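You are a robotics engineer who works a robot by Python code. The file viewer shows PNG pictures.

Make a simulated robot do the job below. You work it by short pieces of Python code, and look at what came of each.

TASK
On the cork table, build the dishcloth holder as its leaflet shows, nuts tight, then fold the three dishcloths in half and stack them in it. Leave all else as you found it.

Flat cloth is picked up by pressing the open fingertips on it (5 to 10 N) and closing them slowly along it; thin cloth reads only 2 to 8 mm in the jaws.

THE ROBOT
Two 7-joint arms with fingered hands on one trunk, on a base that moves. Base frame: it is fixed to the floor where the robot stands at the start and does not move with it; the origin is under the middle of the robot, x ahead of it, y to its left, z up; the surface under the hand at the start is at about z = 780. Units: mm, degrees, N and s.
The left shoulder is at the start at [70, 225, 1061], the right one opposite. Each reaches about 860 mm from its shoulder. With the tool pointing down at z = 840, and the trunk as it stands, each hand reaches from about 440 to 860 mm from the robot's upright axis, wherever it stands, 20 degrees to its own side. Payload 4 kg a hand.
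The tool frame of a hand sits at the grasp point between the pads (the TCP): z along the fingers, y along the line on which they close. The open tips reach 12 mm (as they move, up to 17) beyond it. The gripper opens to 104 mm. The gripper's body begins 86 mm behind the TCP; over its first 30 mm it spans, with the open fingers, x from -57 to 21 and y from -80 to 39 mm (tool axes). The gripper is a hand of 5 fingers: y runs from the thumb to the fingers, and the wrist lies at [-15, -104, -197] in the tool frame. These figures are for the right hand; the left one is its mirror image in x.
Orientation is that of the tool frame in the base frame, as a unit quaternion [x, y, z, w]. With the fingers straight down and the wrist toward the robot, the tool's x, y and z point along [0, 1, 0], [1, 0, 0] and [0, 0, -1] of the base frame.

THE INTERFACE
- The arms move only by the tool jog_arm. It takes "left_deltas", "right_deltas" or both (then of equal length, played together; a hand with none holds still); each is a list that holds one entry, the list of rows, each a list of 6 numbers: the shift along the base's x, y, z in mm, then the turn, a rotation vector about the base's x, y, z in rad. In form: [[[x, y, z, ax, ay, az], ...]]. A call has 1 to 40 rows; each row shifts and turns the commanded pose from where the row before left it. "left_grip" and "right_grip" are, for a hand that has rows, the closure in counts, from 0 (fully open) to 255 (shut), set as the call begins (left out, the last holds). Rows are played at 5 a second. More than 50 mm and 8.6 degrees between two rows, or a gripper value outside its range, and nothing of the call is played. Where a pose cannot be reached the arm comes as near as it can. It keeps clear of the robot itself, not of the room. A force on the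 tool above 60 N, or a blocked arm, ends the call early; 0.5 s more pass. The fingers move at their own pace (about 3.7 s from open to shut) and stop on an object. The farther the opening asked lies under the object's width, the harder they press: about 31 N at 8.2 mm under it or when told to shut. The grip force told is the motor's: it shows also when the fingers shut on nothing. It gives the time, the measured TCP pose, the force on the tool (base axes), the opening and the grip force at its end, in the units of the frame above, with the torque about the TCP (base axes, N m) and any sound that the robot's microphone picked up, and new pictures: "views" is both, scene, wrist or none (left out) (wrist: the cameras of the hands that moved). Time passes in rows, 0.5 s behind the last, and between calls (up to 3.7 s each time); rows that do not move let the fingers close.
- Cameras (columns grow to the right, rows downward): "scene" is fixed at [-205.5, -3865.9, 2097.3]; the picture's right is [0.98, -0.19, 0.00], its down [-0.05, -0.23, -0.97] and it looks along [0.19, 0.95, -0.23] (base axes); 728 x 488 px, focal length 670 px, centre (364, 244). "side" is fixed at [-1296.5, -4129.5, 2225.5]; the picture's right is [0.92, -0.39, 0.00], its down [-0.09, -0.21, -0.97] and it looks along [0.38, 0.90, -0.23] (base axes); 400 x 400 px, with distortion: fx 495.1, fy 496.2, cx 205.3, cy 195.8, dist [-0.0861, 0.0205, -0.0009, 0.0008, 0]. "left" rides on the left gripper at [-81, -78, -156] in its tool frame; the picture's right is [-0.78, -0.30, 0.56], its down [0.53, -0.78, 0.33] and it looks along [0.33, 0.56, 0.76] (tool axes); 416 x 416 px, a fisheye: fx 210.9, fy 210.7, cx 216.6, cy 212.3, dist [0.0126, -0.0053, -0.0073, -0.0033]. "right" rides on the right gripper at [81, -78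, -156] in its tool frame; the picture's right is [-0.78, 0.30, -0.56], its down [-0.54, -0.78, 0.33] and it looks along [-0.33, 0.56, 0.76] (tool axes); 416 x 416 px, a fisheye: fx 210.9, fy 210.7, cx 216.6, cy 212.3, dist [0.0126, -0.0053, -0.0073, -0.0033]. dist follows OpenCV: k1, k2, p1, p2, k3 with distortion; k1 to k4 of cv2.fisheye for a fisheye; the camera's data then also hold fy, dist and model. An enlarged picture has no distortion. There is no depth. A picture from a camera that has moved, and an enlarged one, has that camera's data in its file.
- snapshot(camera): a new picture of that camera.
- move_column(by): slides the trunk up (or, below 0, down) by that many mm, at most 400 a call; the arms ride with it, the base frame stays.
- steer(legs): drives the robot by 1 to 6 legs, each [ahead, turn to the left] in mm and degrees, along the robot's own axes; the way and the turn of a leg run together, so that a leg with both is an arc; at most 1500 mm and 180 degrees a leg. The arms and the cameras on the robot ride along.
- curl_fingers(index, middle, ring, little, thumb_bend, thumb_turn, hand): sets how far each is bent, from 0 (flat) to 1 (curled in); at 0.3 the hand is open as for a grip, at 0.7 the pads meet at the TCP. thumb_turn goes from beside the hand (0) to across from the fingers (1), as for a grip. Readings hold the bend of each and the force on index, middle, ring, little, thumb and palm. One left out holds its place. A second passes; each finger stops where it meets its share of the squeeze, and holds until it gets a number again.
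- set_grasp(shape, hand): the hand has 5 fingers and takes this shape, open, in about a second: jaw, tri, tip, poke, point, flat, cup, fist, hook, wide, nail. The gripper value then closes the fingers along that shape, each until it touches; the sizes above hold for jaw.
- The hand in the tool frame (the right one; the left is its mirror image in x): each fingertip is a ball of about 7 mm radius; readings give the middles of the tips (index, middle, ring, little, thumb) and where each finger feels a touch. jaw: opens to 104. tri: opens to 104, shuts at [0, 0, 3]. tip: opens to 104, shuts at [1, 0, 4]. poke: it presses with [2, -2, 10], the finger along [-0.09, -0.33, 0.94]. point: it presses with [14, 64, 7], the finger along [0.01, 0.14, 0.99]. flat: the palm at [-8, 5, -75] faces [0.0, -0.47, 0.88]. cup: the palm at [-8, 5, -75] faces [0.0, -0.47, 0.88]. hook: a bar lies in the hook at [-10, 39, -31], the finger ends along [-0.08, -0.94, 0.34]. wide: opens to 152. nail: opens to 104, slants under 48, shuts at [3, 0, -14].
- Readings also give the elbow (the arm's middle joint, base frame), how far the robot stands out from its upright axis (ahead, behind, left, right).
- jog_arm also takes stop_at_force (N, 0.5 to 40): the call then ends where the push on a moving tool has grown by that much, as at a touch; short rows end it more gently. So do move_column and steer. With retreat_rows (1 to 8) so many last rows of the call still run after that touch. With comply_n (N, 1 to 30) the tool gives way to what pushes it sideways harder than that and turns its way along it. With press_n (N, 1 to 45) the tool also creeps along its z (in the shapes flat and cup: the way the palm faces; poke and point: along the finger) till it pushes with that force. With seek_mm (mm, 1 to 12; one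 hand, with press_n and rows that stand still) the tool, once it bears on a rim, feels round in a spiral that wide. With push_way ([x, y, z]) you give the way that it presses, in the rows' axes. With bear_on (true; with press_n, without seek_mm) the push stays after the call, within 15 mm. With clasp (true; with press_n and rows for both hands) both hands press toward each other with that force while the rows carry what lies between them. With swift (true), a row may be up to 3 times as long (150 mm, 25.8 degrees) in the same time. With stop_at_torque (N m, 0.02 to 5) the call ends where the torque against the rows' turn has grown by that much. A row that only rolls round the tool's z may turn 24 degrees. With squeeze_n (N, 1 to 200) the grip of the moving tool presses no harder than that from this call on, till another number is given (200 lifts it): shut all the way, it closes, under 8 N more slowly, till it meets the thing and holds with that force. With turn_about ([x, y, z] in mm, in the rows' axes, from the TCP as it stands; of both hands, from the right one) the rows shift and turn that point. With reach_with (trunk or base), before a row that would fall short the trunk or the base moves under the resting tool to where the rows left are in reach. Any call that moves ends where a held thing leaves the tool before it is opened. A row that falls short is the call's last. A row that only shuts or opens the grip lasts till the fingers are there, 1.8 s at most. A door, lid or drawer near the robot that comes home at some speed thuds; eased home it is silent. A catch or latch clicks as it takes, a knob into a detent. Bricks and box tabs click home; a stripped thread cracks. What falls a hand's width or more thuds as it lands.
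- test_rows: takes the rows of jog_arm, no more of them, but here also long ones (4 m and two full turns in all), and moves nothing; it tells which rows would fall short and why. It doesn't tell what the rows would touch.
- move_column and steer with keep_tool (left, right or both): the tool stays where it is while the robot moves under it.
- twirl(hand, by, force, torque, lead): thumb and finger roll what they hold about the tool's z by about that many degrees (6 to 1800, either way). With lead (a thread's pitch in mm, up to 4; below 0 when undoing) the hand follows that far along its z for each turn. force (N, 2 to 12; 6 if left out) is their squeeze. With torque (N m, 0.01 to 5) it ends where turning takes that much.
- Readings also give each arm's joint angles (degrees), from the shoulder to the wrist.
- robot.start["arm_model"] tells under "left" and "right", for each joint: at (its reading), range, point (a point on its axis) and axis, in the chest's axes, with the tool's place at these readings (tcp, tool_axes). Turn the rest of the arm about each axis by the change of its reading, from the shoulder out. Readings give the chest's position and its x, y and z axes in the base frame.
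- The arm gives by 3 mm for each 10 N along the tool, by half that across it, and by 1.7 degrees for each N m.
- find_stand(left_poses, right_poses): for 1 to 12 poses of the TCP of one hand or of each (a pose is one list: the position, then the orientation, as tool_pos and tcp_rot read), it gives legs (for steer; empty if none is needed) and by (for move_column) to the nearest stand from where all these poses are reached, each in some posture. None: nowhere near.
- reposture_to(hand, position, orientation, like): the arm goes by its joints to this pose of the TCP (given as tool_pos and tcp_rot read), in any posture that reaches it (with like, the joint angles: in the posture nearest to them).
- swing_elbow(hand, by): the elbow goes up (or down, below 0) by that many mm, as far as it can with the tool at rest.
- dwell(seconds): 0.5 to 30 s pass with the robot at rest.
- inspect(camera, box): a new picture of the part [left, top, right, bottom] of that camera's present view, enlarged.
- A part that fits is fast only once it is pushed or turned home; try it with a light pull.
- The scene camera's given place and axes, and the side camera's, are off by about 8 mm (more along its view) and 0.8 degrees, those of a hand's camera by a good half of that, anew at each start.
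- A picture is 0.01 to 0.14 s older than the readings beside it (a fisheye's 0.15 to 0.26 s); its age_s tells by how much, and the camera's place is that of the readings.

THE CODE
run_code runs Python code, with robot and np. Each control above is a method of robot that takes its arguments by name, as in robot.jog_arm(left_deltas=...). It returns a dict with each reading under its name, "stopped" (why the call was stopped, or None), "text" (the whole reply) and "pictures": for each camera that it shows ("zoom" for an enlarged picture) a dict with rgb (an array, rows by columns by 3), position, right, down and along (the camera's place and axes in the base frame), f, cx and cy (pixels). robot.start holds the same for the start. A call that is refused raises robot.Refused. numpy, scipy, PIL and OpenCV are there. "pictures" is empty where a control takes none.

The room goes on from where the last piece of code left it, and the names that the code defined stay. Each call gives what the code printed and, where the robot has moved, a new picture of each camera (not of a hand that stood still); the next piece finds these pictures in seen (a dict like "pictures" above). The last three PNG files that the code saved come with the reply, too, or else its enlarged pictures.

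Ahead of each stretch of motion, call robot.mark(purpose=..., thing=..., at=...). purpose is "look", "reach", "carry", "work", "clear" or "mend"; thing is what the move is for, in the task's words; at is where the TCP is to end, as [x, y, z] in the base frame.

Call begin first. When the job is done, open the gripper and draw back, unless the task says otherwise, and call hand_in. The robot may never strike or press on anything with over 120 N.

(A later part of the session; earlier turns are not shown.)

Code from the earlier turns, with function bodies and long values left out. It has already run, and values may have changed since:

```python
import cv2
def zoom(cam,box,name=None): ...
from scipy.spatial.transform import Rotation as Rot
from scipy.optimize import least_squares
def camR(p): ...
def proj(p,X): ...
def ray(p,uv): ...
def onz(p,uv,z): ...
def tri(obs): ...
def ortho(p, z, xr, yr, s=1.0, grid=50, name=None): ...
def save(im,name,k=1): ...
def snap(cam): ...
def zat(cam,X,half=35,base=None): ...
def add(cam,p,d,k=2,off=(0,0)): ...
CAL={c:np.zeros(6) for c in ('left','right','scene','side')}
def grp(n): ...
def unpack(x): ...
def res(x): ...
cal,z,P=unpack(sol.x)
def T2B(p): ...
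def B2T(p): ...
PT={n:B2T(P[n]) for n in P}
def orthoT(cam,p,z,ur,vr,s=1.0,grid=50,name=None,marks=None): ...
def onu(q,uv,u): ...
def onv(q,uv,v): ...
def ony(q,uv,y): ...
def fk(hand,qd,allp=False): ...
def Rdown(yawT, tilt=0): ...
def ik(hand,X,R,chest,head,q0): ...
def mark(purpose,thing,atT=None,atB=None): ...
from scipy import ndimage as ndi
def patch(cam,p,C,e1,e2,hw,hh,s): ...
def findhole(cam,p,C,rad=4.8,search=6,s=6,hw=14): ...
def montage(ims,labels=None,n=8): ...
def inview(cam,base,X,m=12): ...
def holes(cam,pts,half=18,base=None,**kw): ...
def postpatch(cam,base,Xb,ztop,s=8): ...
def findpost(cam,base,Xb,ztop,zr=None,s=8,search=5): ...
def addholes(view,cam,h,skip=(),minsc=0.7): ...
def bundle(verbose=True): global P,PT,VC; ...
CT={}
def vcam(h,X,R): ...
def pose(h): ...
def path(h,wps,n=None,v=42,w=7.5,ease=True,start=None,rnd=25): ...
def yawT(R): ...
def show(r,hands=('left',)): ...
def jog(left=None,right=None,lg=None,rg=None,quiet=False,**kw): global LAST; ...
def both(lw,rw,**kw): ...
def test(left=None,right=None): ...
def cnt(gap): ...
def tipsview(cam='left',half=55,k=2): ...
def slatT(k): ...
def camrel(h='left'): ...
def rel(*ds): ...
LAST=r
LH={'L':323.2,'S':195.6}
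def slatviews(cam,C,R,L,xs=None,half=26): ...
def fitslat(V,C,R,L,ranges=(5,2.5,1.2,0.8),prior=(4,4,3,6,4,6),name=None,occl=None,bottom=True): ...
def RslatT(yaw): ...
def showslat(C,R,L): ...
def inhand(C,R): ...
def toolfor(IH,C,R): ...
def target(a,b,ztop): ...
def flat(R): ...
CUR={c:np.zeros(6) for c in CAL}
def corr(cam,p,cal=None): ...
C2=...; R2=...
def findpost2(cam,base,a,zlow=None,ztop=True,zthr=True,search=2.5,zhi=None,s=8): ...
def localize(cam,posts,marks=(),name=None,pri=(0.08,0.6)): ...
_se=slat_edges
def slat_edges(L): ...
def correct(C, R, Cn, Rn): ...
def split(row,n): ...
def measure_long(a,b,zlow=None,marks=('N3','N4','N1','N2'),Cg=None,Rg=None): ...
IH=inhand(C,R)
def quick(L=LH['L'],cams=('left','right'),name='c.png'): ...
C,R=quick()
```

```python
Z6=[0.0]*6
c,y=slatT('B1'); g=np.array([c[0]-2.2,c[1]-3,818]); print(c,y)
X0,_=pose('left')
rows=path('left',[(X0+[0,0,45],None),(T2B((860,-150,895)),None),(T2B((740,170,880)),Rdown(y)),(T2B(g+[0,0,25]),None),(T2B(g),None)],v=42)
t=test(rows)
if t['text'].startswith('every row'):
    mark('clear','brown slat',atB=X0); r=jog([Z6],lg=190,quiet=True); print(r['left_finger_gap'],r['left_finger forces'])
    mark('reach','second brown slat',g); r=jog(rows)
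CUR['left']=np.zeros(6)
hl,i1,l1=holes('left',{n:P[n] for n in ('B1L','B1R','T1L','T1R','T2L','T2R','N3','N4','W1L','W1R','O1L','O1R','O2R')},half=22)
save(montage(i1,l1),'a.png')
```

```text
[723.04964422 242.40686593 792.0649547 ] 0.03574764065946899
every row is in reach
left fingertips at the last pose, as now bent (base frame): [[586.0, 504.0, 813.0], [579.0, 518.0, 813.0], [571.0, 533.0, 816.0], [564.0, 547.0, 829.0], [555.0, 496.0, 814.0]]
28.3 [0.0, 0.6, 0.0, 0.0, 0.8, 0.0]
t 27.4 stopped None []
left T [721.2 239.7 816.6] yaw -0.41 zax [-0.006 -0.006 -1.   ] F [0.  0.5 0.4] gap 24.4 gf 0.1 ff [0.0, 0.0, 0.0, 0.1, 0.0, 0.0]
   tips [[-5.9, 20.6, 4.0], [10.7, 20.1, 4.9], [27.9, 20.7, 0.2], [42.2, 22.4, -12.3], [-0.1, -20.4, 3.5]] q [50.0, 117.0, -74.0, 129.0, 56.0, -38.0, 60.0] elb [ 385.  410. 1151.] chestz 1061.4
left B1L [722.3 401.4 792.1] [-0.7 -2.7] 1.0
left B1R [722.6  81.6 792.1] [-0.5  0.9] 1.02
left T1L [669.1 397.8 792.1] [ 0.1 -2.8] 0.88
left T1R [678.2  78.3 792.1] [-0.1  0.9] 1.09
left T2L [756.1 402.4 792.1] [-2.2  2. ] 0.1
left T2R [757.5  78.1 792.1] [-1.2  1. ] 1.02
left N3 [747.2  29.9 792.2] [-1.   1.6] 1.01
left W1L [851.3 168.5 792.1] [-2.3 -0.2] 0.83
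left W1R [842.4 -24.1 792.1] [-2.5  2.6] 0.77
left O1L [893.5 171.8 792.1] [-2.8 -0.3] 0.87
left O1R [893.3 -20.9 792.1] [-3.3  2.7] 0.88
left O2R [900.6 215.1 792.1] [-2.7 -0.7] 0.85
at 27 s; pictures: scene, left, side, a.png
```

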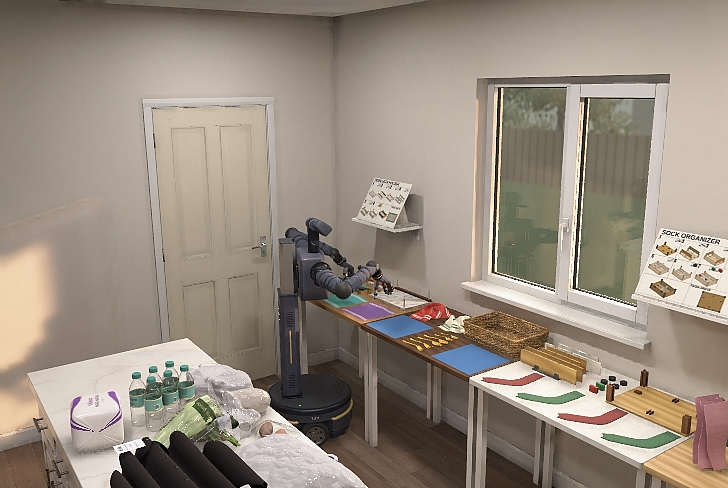

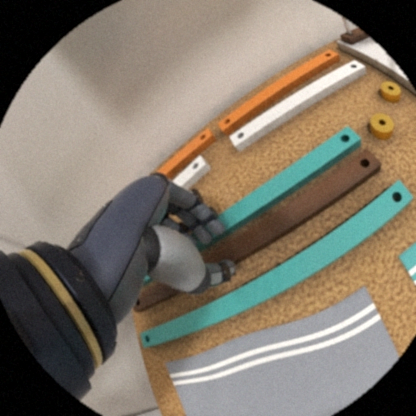

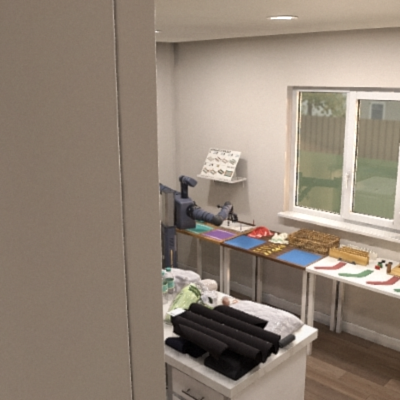

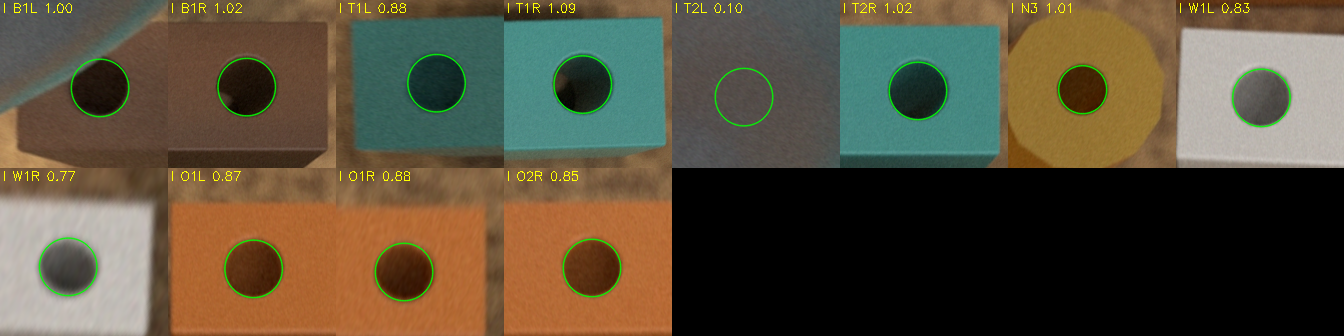

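```python
def truepose(h='left'):
    q=corr(h,snap(h)); c=CAL[h]
    Rc0=Rot.from_rotvec(-c[:3]).as_matrix()@camR(q); pos=q['position']-Rc0.T@c[3:]
    Rt=Rc0.T@CT[h][0]; return pos-Rt@CT[h][1],Rt
localize('left',{},('B1R','T1L','T1R','T2R','N3','W1L','O1L','O2R'),pri=(0.15,1.5))
Xt,Rt=truepose(); print(B2T(Xt),yawT(Rt),B2T(Rt[:,2]))
for t in LAST['left_fingertips']: print(B2T(Xt+Rt@np.array(t)).round(1))
```

```text
left B1R [722.7  81.6 792.1] [-0.5  0.8] 1.02
left T1L [669.  397.8 792.1] [ 0.1 -2.8] 0.9
left T1R [678.2  78.3 792.1] [-0.1  0.8] 1.1
left T2R [757.5  78.1 792.1] [-1.2  1. ] 1.03
left N3 [747.2  30.  792.2] [-0.9  1.6] 1.01
left W1L [851.3 168.5 792.1] [-2.3 -0.3] 0.84
left O1L [893.5 171.8 792.1] [-2.8 -0.3] 0.87
left O2R [900.6 215.1 792.1] [-2.7 -0.6] 0.86
left view [-0.02  0.01  0.02] [-1.1  -0.31 -1.84] res [ 0.1  0.3 -0.1 -0.1 -0.   0.1 -0.  -0.3  0.1 -0.2 -0.1 -0.2 -0.1 -0.2
  0.2  0.3]
[720.76900952 239.87999476 818.8707331 ] -0.37460640366799425 [-0.00547513 -0.0064712  -0.99996407]
[741.3 233.8 814.8]
[740.9 250.4 813.8]
[741.6 267.6 818.4]
[743.5 282.  830.8]
[700.3 239.9 815.5]
at 27 s; pictures: 252_zoom.png, 253_zoom.png, 254_zoom.png
```

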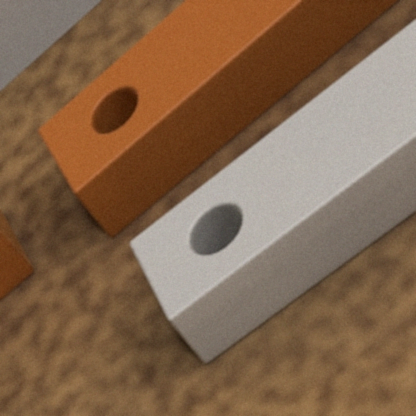

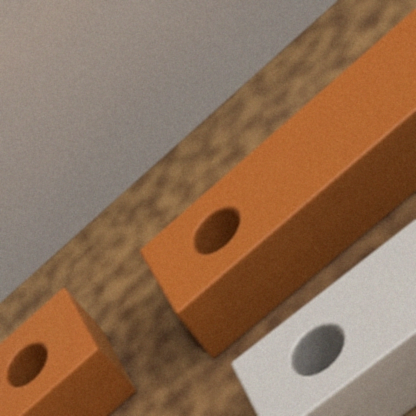

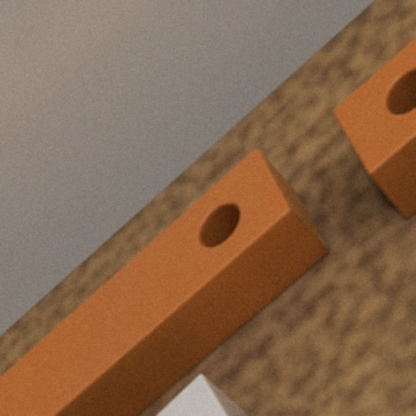

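```python
mark('reach','second brown slat',(720.7,239.7,797))
r=jog(rel((-0.5,0,-5,0.3,0,0.3),(0,0,-5),(0,0,-4),(0,0,-3),(0,0,-2),(0,0,-1)),stop_at_force=6); print(r.get('left_touch'))
mark('work','teal slat beside the brown one',atB=r['left_tool_pos'])
r=robot.curl_fingers(index=0.44,middle=0.44,ring=0.44,hand='left'); LAST=r; show(r); print(r.get('left_touch'))
save(tipsview(),'c.png')
```

```text
t 29.0 stopped None []
left T [720.4 239.9 800.1] yaw 0.26 zax [ 0.006  0.002 -1.   ] F [-1.3  0.8  4.9] gap 24.9 gf 0.1 ff [1.6, 4.0, 0.0, 0.1, 0.1, 0.1]
   tips [[-6.2, 19.0, 3.8], [10.8, 18.6, 3.1], [27.9, 20.7, 0.2], [42.2, 22.4, -12.3], [-0.1, -20.4, 3.5]] q [51.0, 115.0, -77.0, 129.0, 49.0, -38.0, 65.0] elb [ 391.  412. 1143.] chestz 1061.5
[[-2.1, 25.7, 5.9], [11.1, 25.4, 6.0], None, None, None]
t 30.3 stopped None []
left T [720.5 239.7 797. ] yaw 0.26 zax [-0.001  0.002 -1.   ] F [ 0.1  0.7 -0.2] gap 47.0 gf 0.0 ff [0.0, 0.0, 0.0, 0.0, 0.0, 0.0]
   tips [[-5.6, 41.6, 3.7], [11.7, 41.1, 2.9], [27.9, 47.5, -0.5], [42.2, 22.4, -12.3], [-0.1, -20.4, 3.5]] q [51.0, 115.0, -77.0, 129.0, 49.0, -38.0, 65.0] elb [ 393.  412. 1142.] chestz 1061.4
None
at 30 s; pictures: scene, left, side, c.png
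```

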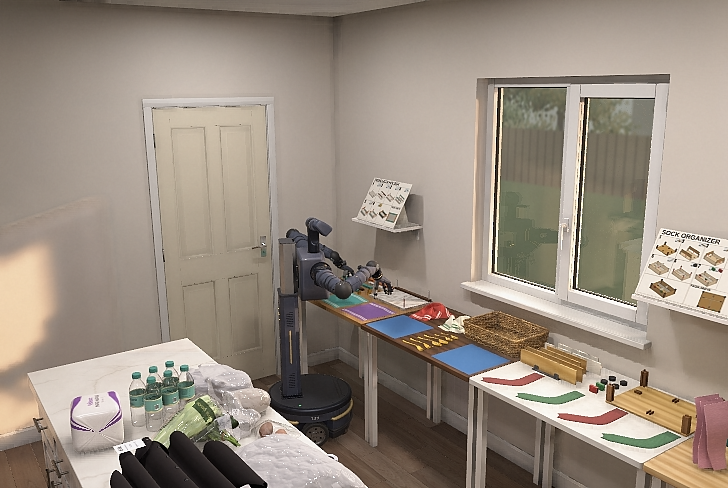

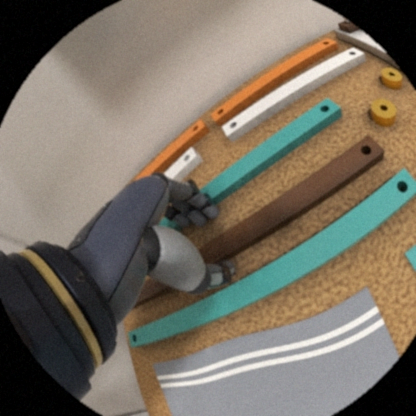

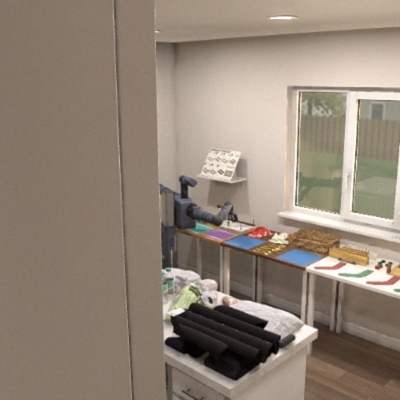

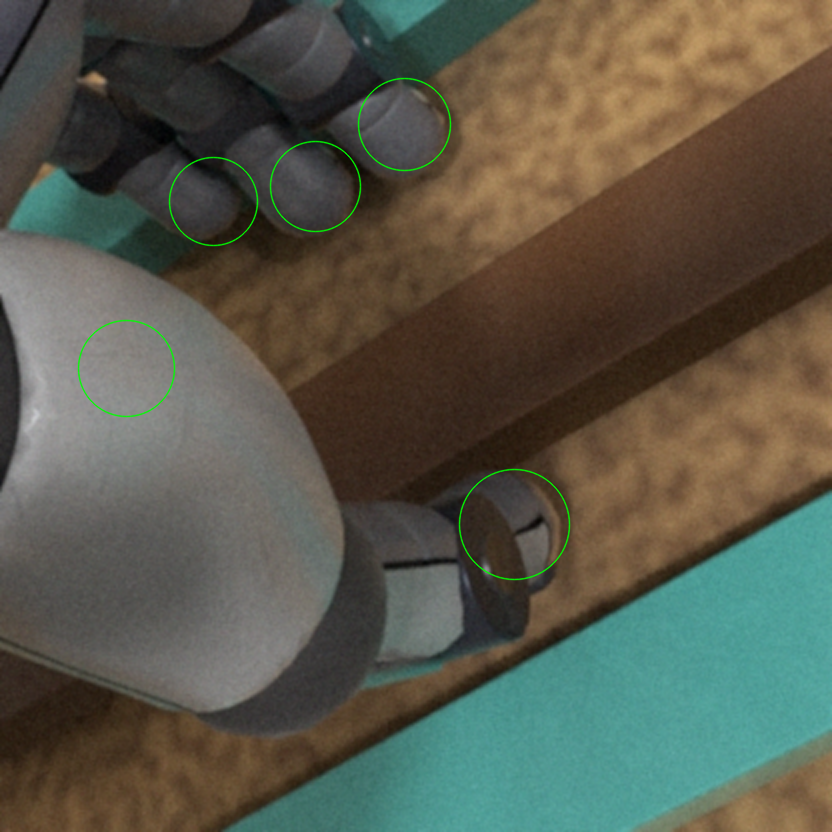

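```python
mark('reach','second brown slat',(722,239.7,790.5))
r=jog(rel((0,0,0),(0.3,0,0),(0.5,0,-1),(0.5,0,-2),(0.3,0,-2),(0,0,-1.5)),lg=190,stop_at_force=10)
if r['stopped'] is None:
    r=jog(rel((0,0,0)),lg=255,squeeze_n=22); print(r.get('left_touch'))
localize('left',{},('T1L','T1R','N3','W1L','O1L','O2R'),pri=(0.15,1.5))
print(B2T(truepose()[0]))
C=T2B((722.5,242.4,792.1)); R=RslatT(3.5)
V=slatviews('left',C,R,LH['L'])
C,R=fitslat(V,C,R,LH['L'],name='a.png'); showslat(C,R,LH['L'])
```

```text
t 32.0 stopped None []
left T [722.3 240.1 791.7] yaw 0.1 zax [ 0.  0. -1.] F [0.9 1.3 2.7] gap 27.2 gf 0.1 ff [0.4, 0.1, 0.0, 0.1, 2.0, 0.0]
   tips [[-5.8, 20.3, 3.4], [10.3, 20.2, 3.7], [28.0, 21.0, -0.8], [42.7, 23.3, -12.5], [-0.2, -18.8, 2.5]] q [51.0, 114.0, -78.0, 128.0, 48.0, -38.0, 66.0] elb [ 396.  412. 1139.] chestz 1061.5
t 33.6 stopped None []
left T [723.5 240.5 793. ] yaw 0.26 zax [ 0.006  0.002 -1.   ] F [2.1 1.6 5.5] gap 12.9 gf 22.1 ff [17.8, 5.1, 3.0, 0.0, 21.1, 0.1]
   tips [[-7.0, 15.2, 5.0], [11.3, 15.6, 3.2], [27.9, 16.0, -0.2], [42.7, 10.3, -11.2], [-1.4, -15.3, 2.9]] q [51.0, 114.0, -78.0, 128.0, 48.0, -38.0, 66.0] elb [ 396.  412. 1139.] chestz 1061.4
[[-8.2, 12.7, 7.5], [10.2, 9.6, 3.5], [27.3, 9.1, -0.3], None, [-0.7, -10.4, 2.4]]
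left T1L [669.2 400.  792.1] [ 0.2 -0.6] 0.88
left N3 [748.2  28.6 792.2] [0.  0.2] 1.02
left W1L [853.1 168.6 792.1] [-0.5 -0.1] 0.83
left O1L [895.7 171.9 792.1] [-0.7 -0.2] 0.87
left O2R [902.8 215.6 792.1] [-0.5 -0.2] 0.85
left view [-0.02  0.02  0.01] [-0.15  0.13 -0.4 ] res [-0.1  0.1  0.1  0.1 -0.1 -0.2 -0.1 -0.2  0.2  0.1]
[723.31008025 240.64026133 793.40902797]
fit n 172 med 0.23 x [-0.23 -2.02  0.74  1.94 -0.4  -0.89]
holes +x [717.2 403.7 793.9]  -x [731.9  80.9 791.7] yaw 2.61 pitch 0.39 roll 1.94
at 34 s; pictures: scene, left, side, a.png
```

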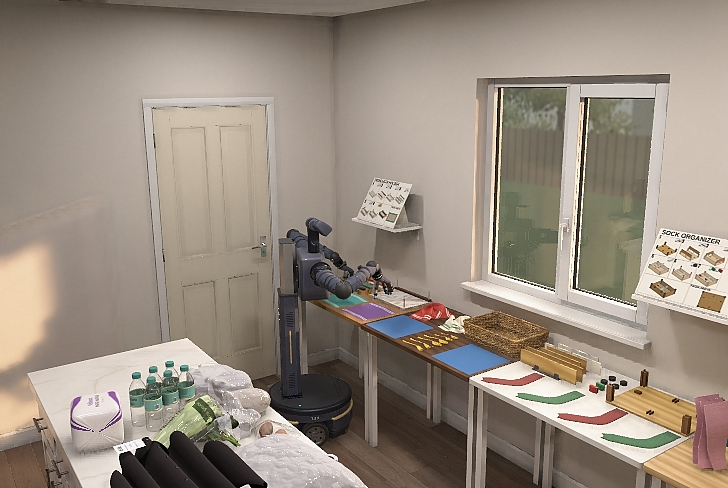

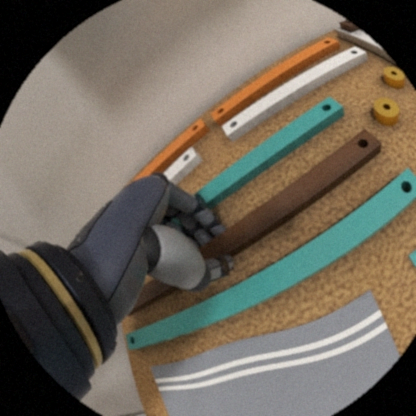

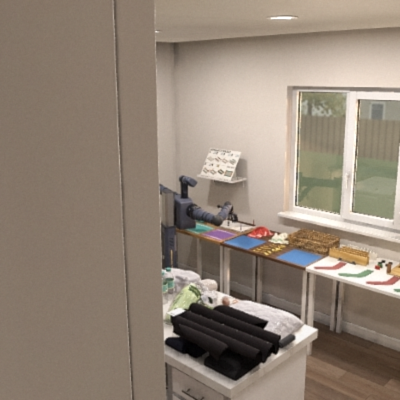

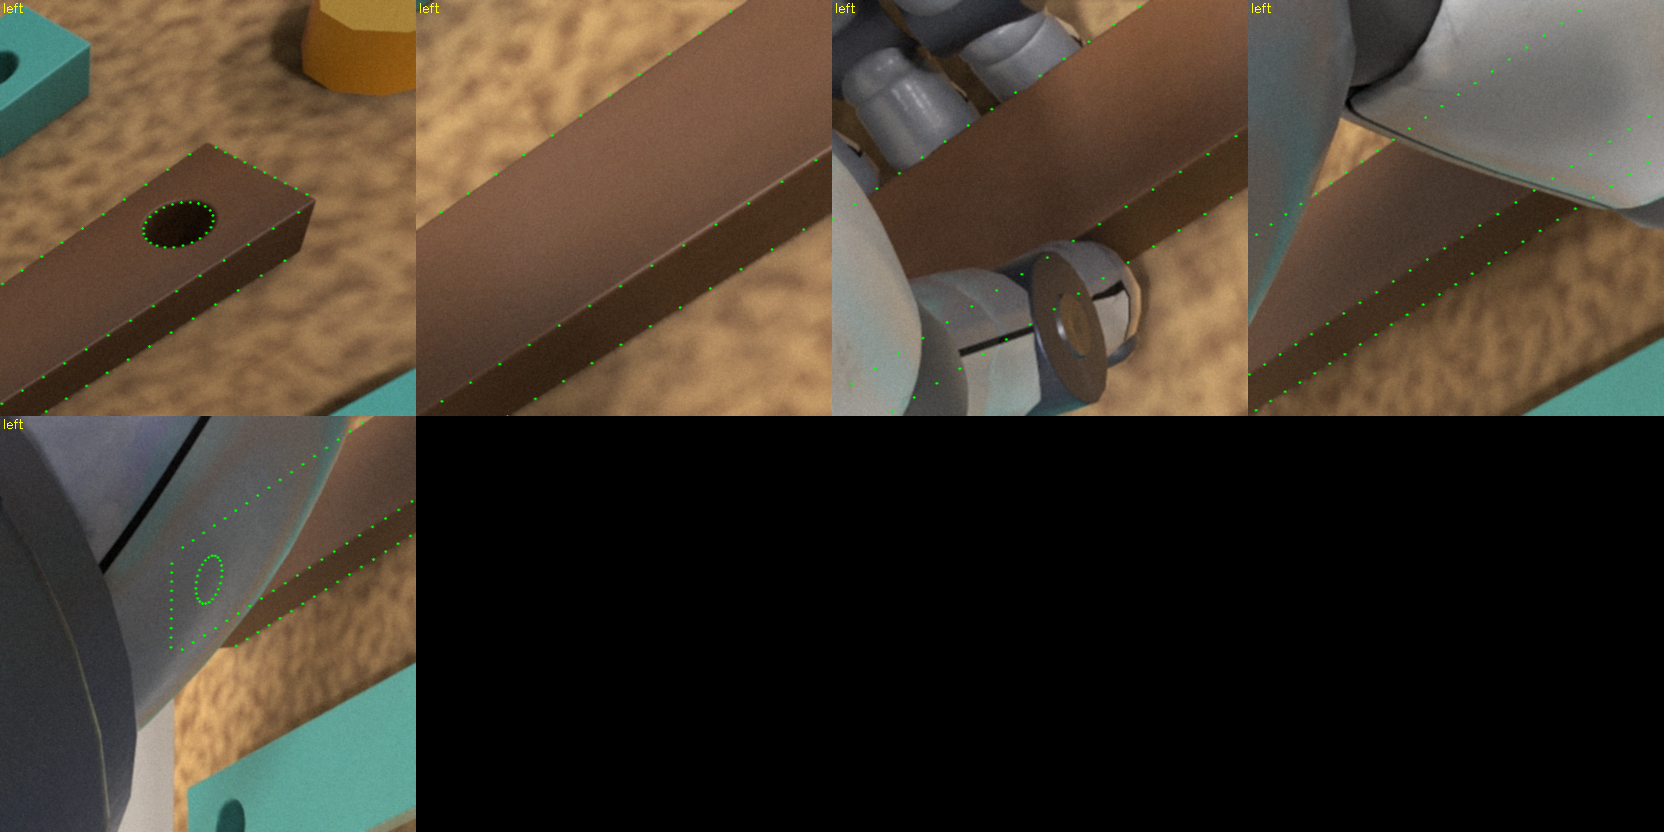

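```python
IH=inhand(C,flat(R))
Xt,Rt=toolfor(IH,*target('NL','NR',890)); Rt=Rdown(yawT(Rt)-0.7); print(B2T(Xt),yawT(Rt))
X0,_=pose('left')
rows=path('left',[(X0+[0,0,60],None),(T2B((720,140,908)),Rt),(Xt+T2B([0,50,18]),Rt),(Xt,Rt)],v=38)
t=test(rows)
if t['text'].startswith('every row'):
    mark('carry','second brown slat',atB=Xt); r=jog(rows)
    C,R=measure_long('NL','NR')
```

```text
[ 698.95872653 -246.79407281  890.16464852] -3.0581517868271355
every row is in reach
left fingertips at the last pose, as now bent (base frame): [[756.0, 43.0, 883.0], [750.0, 60.0, 885.0], [744.0, 76.0, 888.0], [734.0, 88.0, 900.0], [725.0, 38.0, 885.0]]
t 37.5 stopped None []
left T [ 698.1 -247.8  887.4] yaw -3.05 zax [-0.009  0.006 -1.   ] F [0.3 2.2 0.3] gap 12.3 gf 21.6 ff [13.2, 5.0, 2.9, 0.0, 21.1, 0.0]
   tips [[-7.0, 15.2, 5.0], [9.7, 15.6, 2.9], [26.6, 14.9, 0.3], [42.7, 10.3, -11.2], [-1.4, -15.3, 2.9]] q [93.0, 22.0, -89.0, 110.0, 58.0, -102.0, 103.0] elb [ 685.   69. 1077.] chestz 1060.9
left NL [-0.45]
left NR [0.85]
left N3 [749.8  30.8 792.2] [1.7 2.4] 0.15
left N4 [778.  -30.2 792.2] [-0.9 -1.4] 0.53
left N1 [660.3  22.1 792.2] [-0.6 -1.1] 0.94
left N2 [703.4 -31.1 792.2] [-0.6 -0.9] 0.98
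left view [-0.01  0.05 -0.  ] [-0.51 -0.21  0.3 ] res [ 0.2  0.  -0.2  0.  -0.1 -0.2 -0.3  0.1]
right NL [-0.9, -1.9, 0.6]
right FL [-2.5, 0.5, -2.0]
right NR [-0.55, 1.6, -0.5]
right FR [-0.9, 0.1, 0.8]
right view [ 0.06  0.   -0.17] [-0.08 -0.07  0.29] res [-1.   0.  -0.5 -4.2 -0.5  2.3  5.2  0.   2.   1.8  2.  -4.9  0.2  0.
 -0.   3.3  0.  -1.7 -0.8  0.  -0.4 -0.6 -0.4  1.3]
fit n 208 med 0.22 x [ 0.37 -1.42 -2.65  1.38  0.63 -0.47]
holes +x [703.8 -84.1 883.5]  -x [ 697.4 -407.3  885.6] yaw -1.15 pitch -0.37 roll 2.23
fit n 360 med 0.45 x [-1.73 -0.08 -0.08 -0.74 -0.96  0.45]
holes +x [702.7 -85.8 886.2]  -x [ 698.6 -409.   882.8] yaw -0.73 pitch 0.61 roll 1.49
posts [700.1 -83.4 864.1] [ 700.1 -406.7  864.1]
at 38 s; pictures: scene, left, side, b.png, c.png
```

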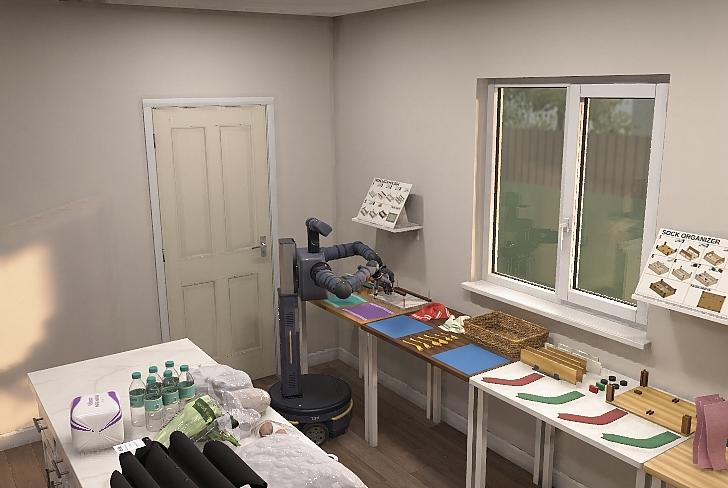

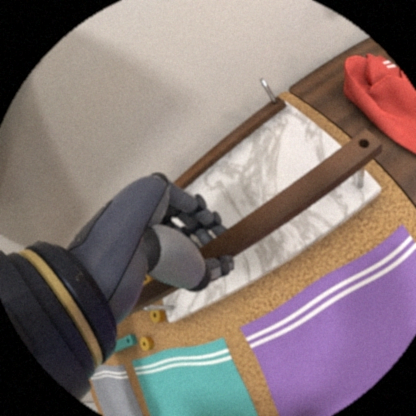

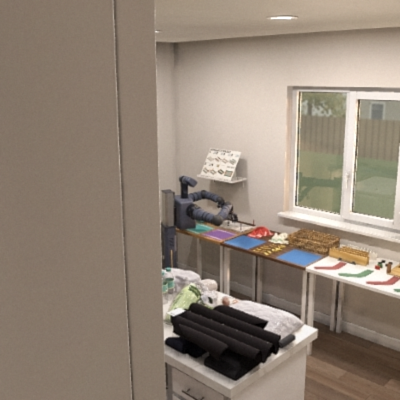

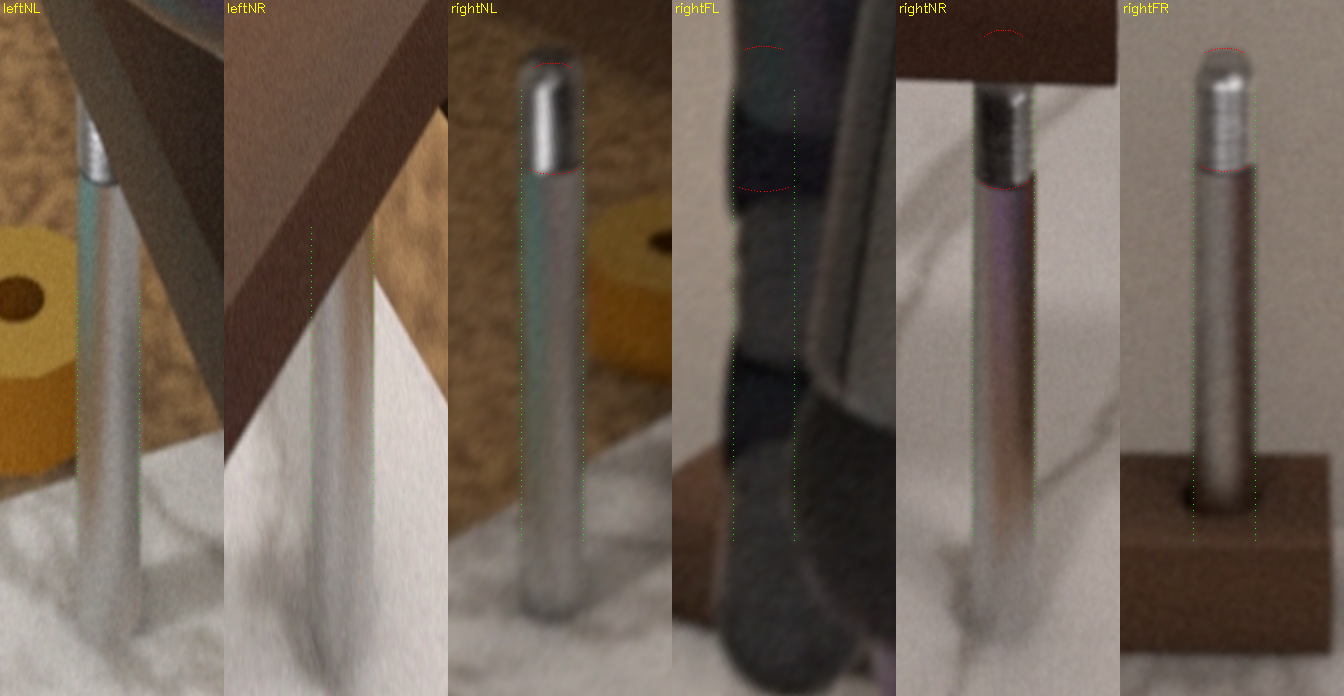

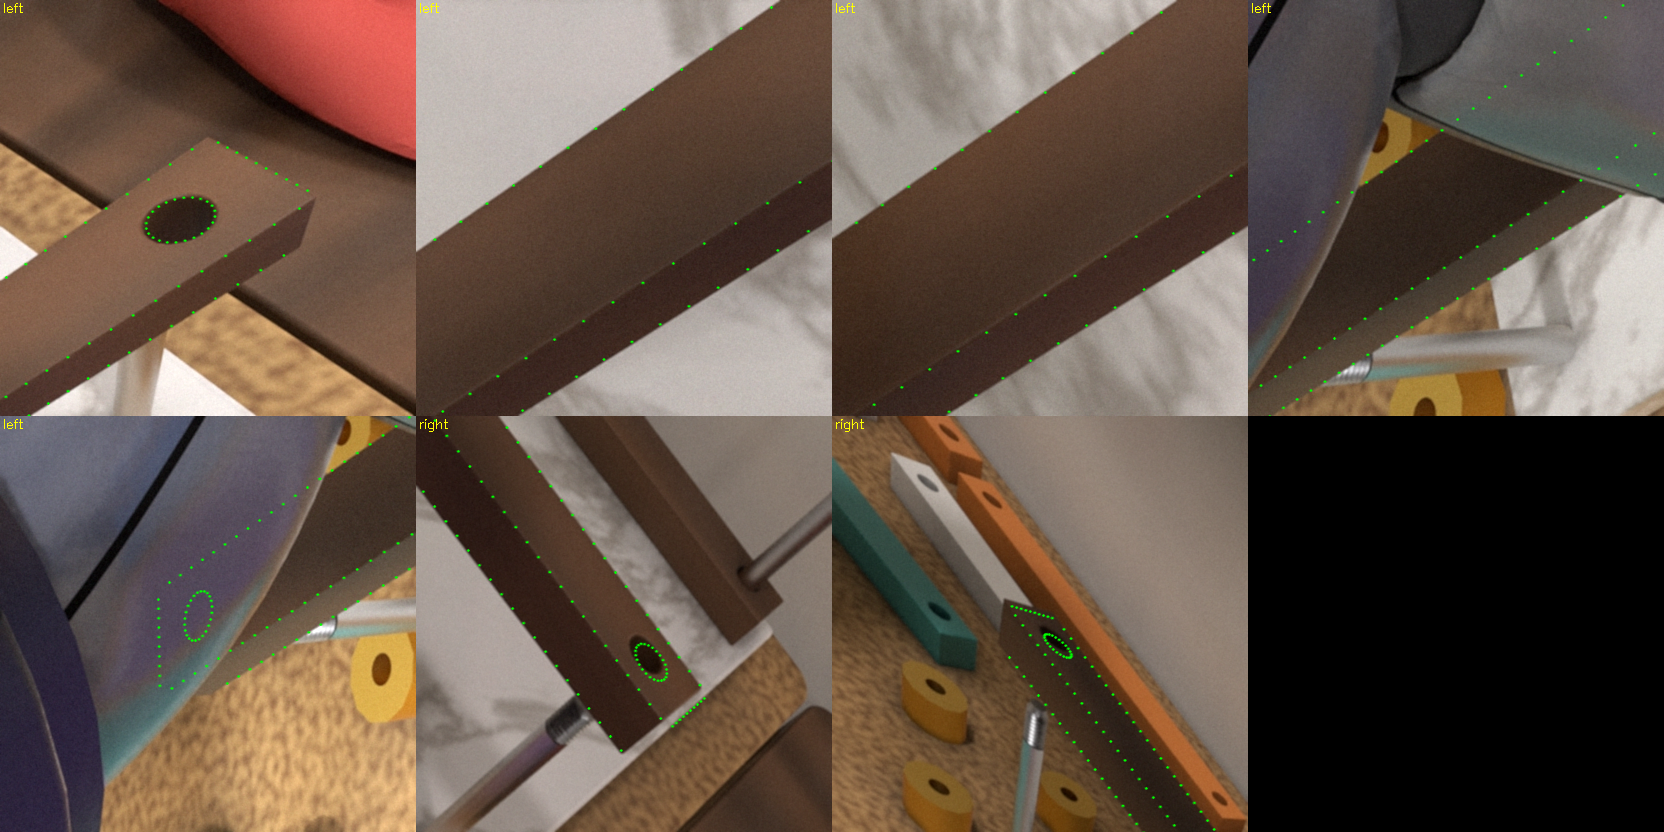

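```python
def bearings(items,C,R,L,zlow=None,name='b.png',rad=4.8):
    # items: (cam, post, end sign, zhi); returns the offset of the holes from the posts
    A=[];b=[];ims=[];lab=[];zs={}
    for c in CUR: CUR[c]=np.zeros(6)
    for cam,a,sg,zhi in items:
        base=snap(cam); H=C+R@[sg*L/2,0,0]
        o,vis=findpost2(cam,base,a,zlow=zlow,ztop=False,zthr=False,zhi=zhi,search=3.5)
        q=corr(cam,o[0][1]); dp=ray(q,o[0][3]); n=np.array([-dp[1],dp[0],0]); n/=np.linalg.norm(n)
        p=zat(cam,H,16 if cam=='right' else 22,corr(cam,base)); uv,X,sc,v2=findhole(cam,p,H,rad,search=7)
        off=(X-q['position'])@n
        nT=B2T(n); xa=B2T(R[:,0]); yv=np.array([-xa[1],xa[0],0])
        A.append([nT[0],nT[1],sg*L/2*np.radians(1)*(yv@nT)]); b.append(off)
        zs[cam,a]=(q['position'],ray(corr(cam,p),uv))
        print('   ',cam,a,'n',nT[:2].round(2),'off',round(off,2),'score',round(sc,2))
        ims+=[cv2.resize(vis[40:],None,fx=.5,fy=.5),v2]; lab+=[cam+a,'']
    save(montage(ims,lab),name)
    A=np.array(A); b=np.array(b); x=np.linalg.lstsq(A,b,rcond=None)[0]
    xa=R[:,0]; yv=np.array([-xa[1],xa[0],0])
    for cam,a,sg,zhi in items:
        o,d=zs[cam,a]; Hxy=P['t'+a]+T2B([x[0],x[1],0])+sg*L/2*np.radians(x[2])*yv
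        print('    z by',cam,a,(o[2]+d[2]*np.linalg.norm(Hxy[:2]-o[:2])/np.linalg.norm(d[:2])).round(1))
    print('slat is off by du,dv,dyaw',x.round(2),'res',(A@x-b).round(2))
    return x
x=bearings([('left','NR',-1,828),('right','NR',-1,858),('right','NL',1,858)],C+T2B([0,1.5,0]),R,LH['L'])
```

```text
left NR [0.8]
    left NR n [0.7  0.71] off -2.53 score 0.95
right NR [-0.55]
    right NR n [-0.02  1.  ] off -0.14 score 0.95
right NL [-0.9]
    right NL n [-0.72  0.7 ] off -1.73 score 0.92
    z by left NR 886.3
    z by right NR 884.2
    z by right NL 886.7
slat is off by du,dv,dyaw [-0.62 -0.25 -0.97] res [ 0. -0. -0.]
at 38 s; pictures: b.png
```

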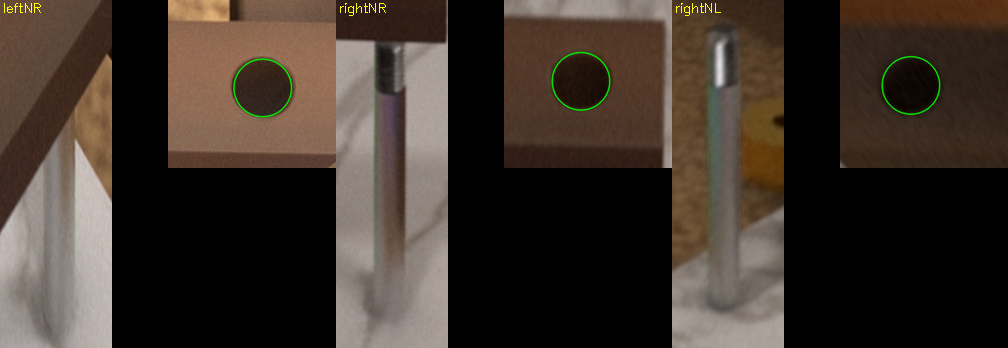

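```python
def slat_now(a,b,x,z,pitch=0.0):
    C,R=target(a,b,z); C=C+T2B([x[0],x[1],0]); R=Rot.from_euler('z',x[2],degrees=True).as_matrix()@R@Rot.from_euler('y',-pitch,degrees=True).as_matrix(); return C,R
IH=inhand(*slat_now('NL','NR',x,885.5,0.45))
mark('carry','second brown slat',(699,-247.5,884))
r=jog(split(np.r_[T2B([-x[0]+0.3,-x[1],-3.5]),0,0,np.radians(-x[2])],2))
def held():
    X,Rt=pose('left'); return X+Rt@IH[0],Rt@IH[1]
C,R=held(); showslat(C,R,LH['L'])
x=bearings([('left','NR',-1,826),('right','NR',-1,855),('right','NL',1,855)],C,R,LH['L'])
```

```text
t 38.4 stopped None []
left T [ 698.9 -247.8  884. ] yaw -2.22 zax [-0.009  0.006 -1.   ] F [0.7 1.1 0. ] gap 12.3 gf 22.0 ff [13.2, 5.0, 3.0, 0.0, 21.0, 0.0]
   tips [[-7.0, 15.2, 5.0], [9.7, 15.6, 2.9], [26.6, 14.9, 0.3], [42.7, 10.3, -11.2], [-1.4, -15.3, 2.9]] q [92.0, 22.0, -89.0, 109.0, 58.0, -102.0, 104.0] elb [ 686.   67. 1075.] chestz 1060.9
holes +x [700.7 -83.7 883.4]  -x [ 699.8 -406.9  880.8] yaw -0.15 pitch 0.45 roll -0.0
left NR [0.95]
    left NR n [0.71 0.7 ] off -0.05 score 0.96
right NR [-0.2]
    right NR n [-0.02  1.  ] off 0.5 score 0.95
right NL [-0.4]
    right NL n [-0.72  0.7 ] off -0.54 score 0.92
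    z by left NR 884.4
    z by right NR 881.0
    z by right NL 883.0
slat is off by du,dv,dyaw [ 0.33  0.48 -0.31] res [-0.  0.  0.]
at 38 s; pictures: scene, left, side, b.png
```

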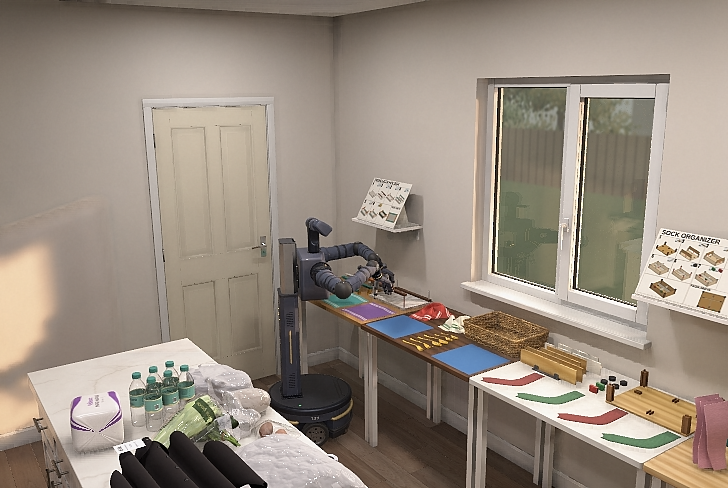

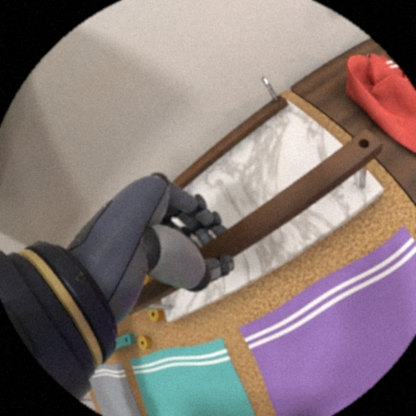

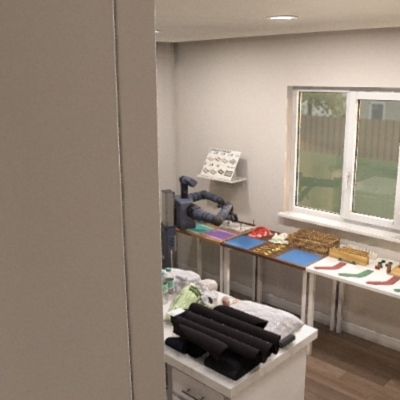

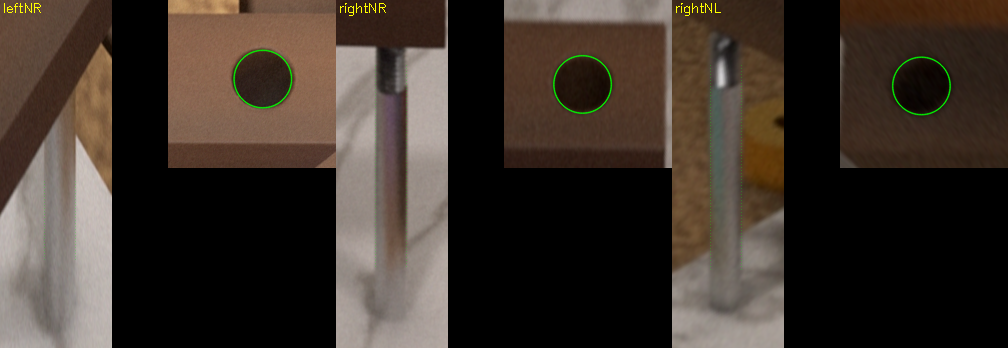

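```python
mark('carry','second brown slat',(698.9,-248.2,866))
r=jog(rel((0,-0.4,-2,0,0,0.28),(0,0,-3),(0,0,-3),(0,0,-3),(0,0,-3),(0,0,-4)),stop_at_force=6)
def ends(L,name='c.png',cams=(('left',-1),('right',-1),('right',1))):
    C,R=held(); save(montage([zat(c,C+R@[s*L/2,0,-6],26 if c=='left' else 18)['rgb'] for c,s in cams]),name)
ends(LH['L'])
```

```text
t 39.9 stopped None []
left T [ 699.1 -248.4  866.3] yaw -2.06 zax [-0.009  0.006 -1.   ] F [ 0.7  1.  -0.4] gap 12.3 gf 22.1 ff [13.3, 5.1, 2.9, 0.0, 21.1, 0.1]
   tips [[-7.0, 15.2, 5.0], [9.7, 15.6, 2.9], [26.6, 14.9, 0.3], [42.7, 10.3, -11.2], [-1.4, -15.3, 2.9]] q [91.0, 22.0, -90.0, 109.0, 56.0, -101.0, 105.0] elb [ 686.   67. 1065.] chestz 1060.9
at 40 s; pictures: scene, left, side, c.png
```

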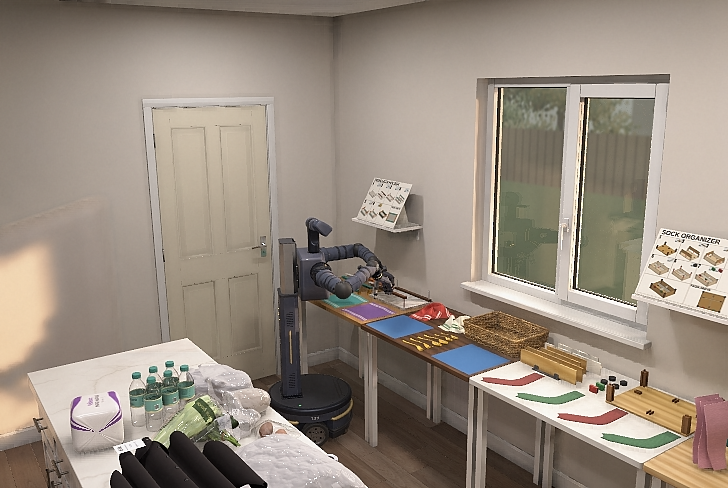

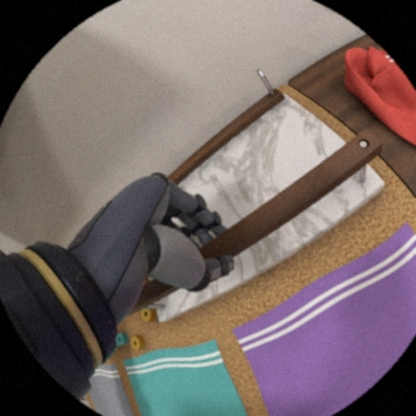

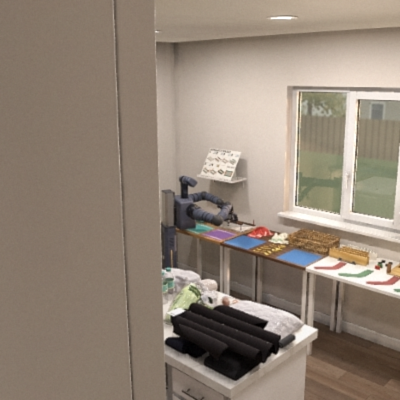

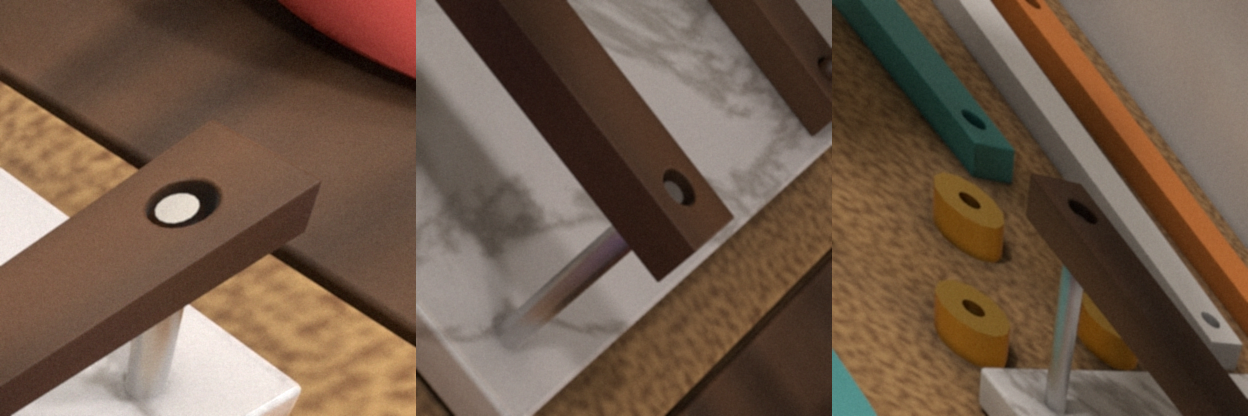

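```python
mark('carry','second brown slat',(699.1,-248.4,810.5))
r=jog(rel(*([(0,0,-5,-0.04,0,0)]*10+[(0,0,-2.5),(0,0,-2),(0,0,-1.3)])),stop_at_force=7)
ends(LH['L'])
if r['left_tool_pos'][2]<813:
    c,y=slatT('W1'); g=np.array([c[0]-1,c[1]-3,818]); print(c,y)
    X0,_=pose('left')
    rows=path('left',[(X0+[0,0,45],None),(T2B((740,-150,895)),None),(T2B((830,10,885)),Rdown(y)),(T2B(g+[0,0,22]),None),(T2B(g),None)],v=42)
    t=test(rows)
    if t['text'].startswith('every row'):
        mark('clear','second brown slat',atB=X0); r=jog([Z6],lg=190,quiet=True); print(r['left_finger_gap'],r['left_finger forces'])
        mark('reach','white slat',g); r=jog(rows)
        localize('left',{},('N3','N4','W1R','O1R','O1L','W1L'),pri=(0.15,1.5)); print(B2T(truepose()[0]))
```

```text
t 42.8 stopped None []
left T [ 699.3 -248.3  811. ] yaw -1.81 zax [-0.006 -0.002 -1.   ] F [-1.   1.7  2.8] gap 12.0 gf 22.1 ff [16.4, 5.0, 2.7, 0.0, 21.7, 0.1]
   tips [[-7.0, 15.2, 5.0], [10.5, 14.5, 4.3], [26.6, 14.9, 0.3], [42.7, 10.3, -11.2], [-0.9, -15.8, 2.9]] q [86.0, 22.0, -95.0, 109.0, 49.0, -97.0, 108.0] elb [ 685.   67. 1036.] chestz 1061.8
[849.23862036  71.02243525 792.0649547 ] -2.552518618050863
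every row is in reach
left fingertips at the last pose, as now bent (base frame): [[770.0, 393.0, 813.0], [764.0, 410.0, 813.0], [758.0, 425.0, 817.0], [748.0, 438.0, 829.0], [739.0, 389.0, 815.0]]
29.4 [0.1, 0.1, 0.1, 0.1, 0.0, 0.1]
t 47.3 stopped None []
left T [848.   68.7 817.4] yaw -2.38 zax [-0.006 -0.006 -1.   ] F [0.  0.  1.1] gap 28.3 gf 0.1 ff [0.0, 0.0, 0.0, 0.0, 0.0, 0.1]
   tips [[-6.9, 20.8, 3.4], [10.9, 20.0, 2.8], [26.7, 21.8, -0.6], [42.4, 22.8, -12.3], [0.6, -22.4, 3.0]] q [84.0, 76.0, -92.0, 112.0, 53.0, -65.0, 66.0] elb [ 571.  344. 1051.] chestz 1061.5
left N3 [748.2  27.5 792.2] [ 0.1 -0.8] 1.3
left N4 [779.1 -29.6 792.2] [ 0.2 -0.7] 1.28
left W1R [844.9 -27.3 792.1] [ 0.1 -0.7] 1.02
left O1R [896.6 -24.2 792.1] [-0.  -0.7] 0.93
left O1L [895.3 169.2 792.1] [-1.  -2.9] 0.31
left W1L [853.8 167.8 792.1] [ 0.2 -1. ] 0.52
left view [-0.    0.01 -0.02] [-0.59  0.42 -0.06] res [ 0.2 -0.1  0.1  0.2  0.1 -0.1  0.  -0. ]
[847.76574438  69.60228785 817.74749995]
at 47 s; pictures: scene, left, side, c.png
```

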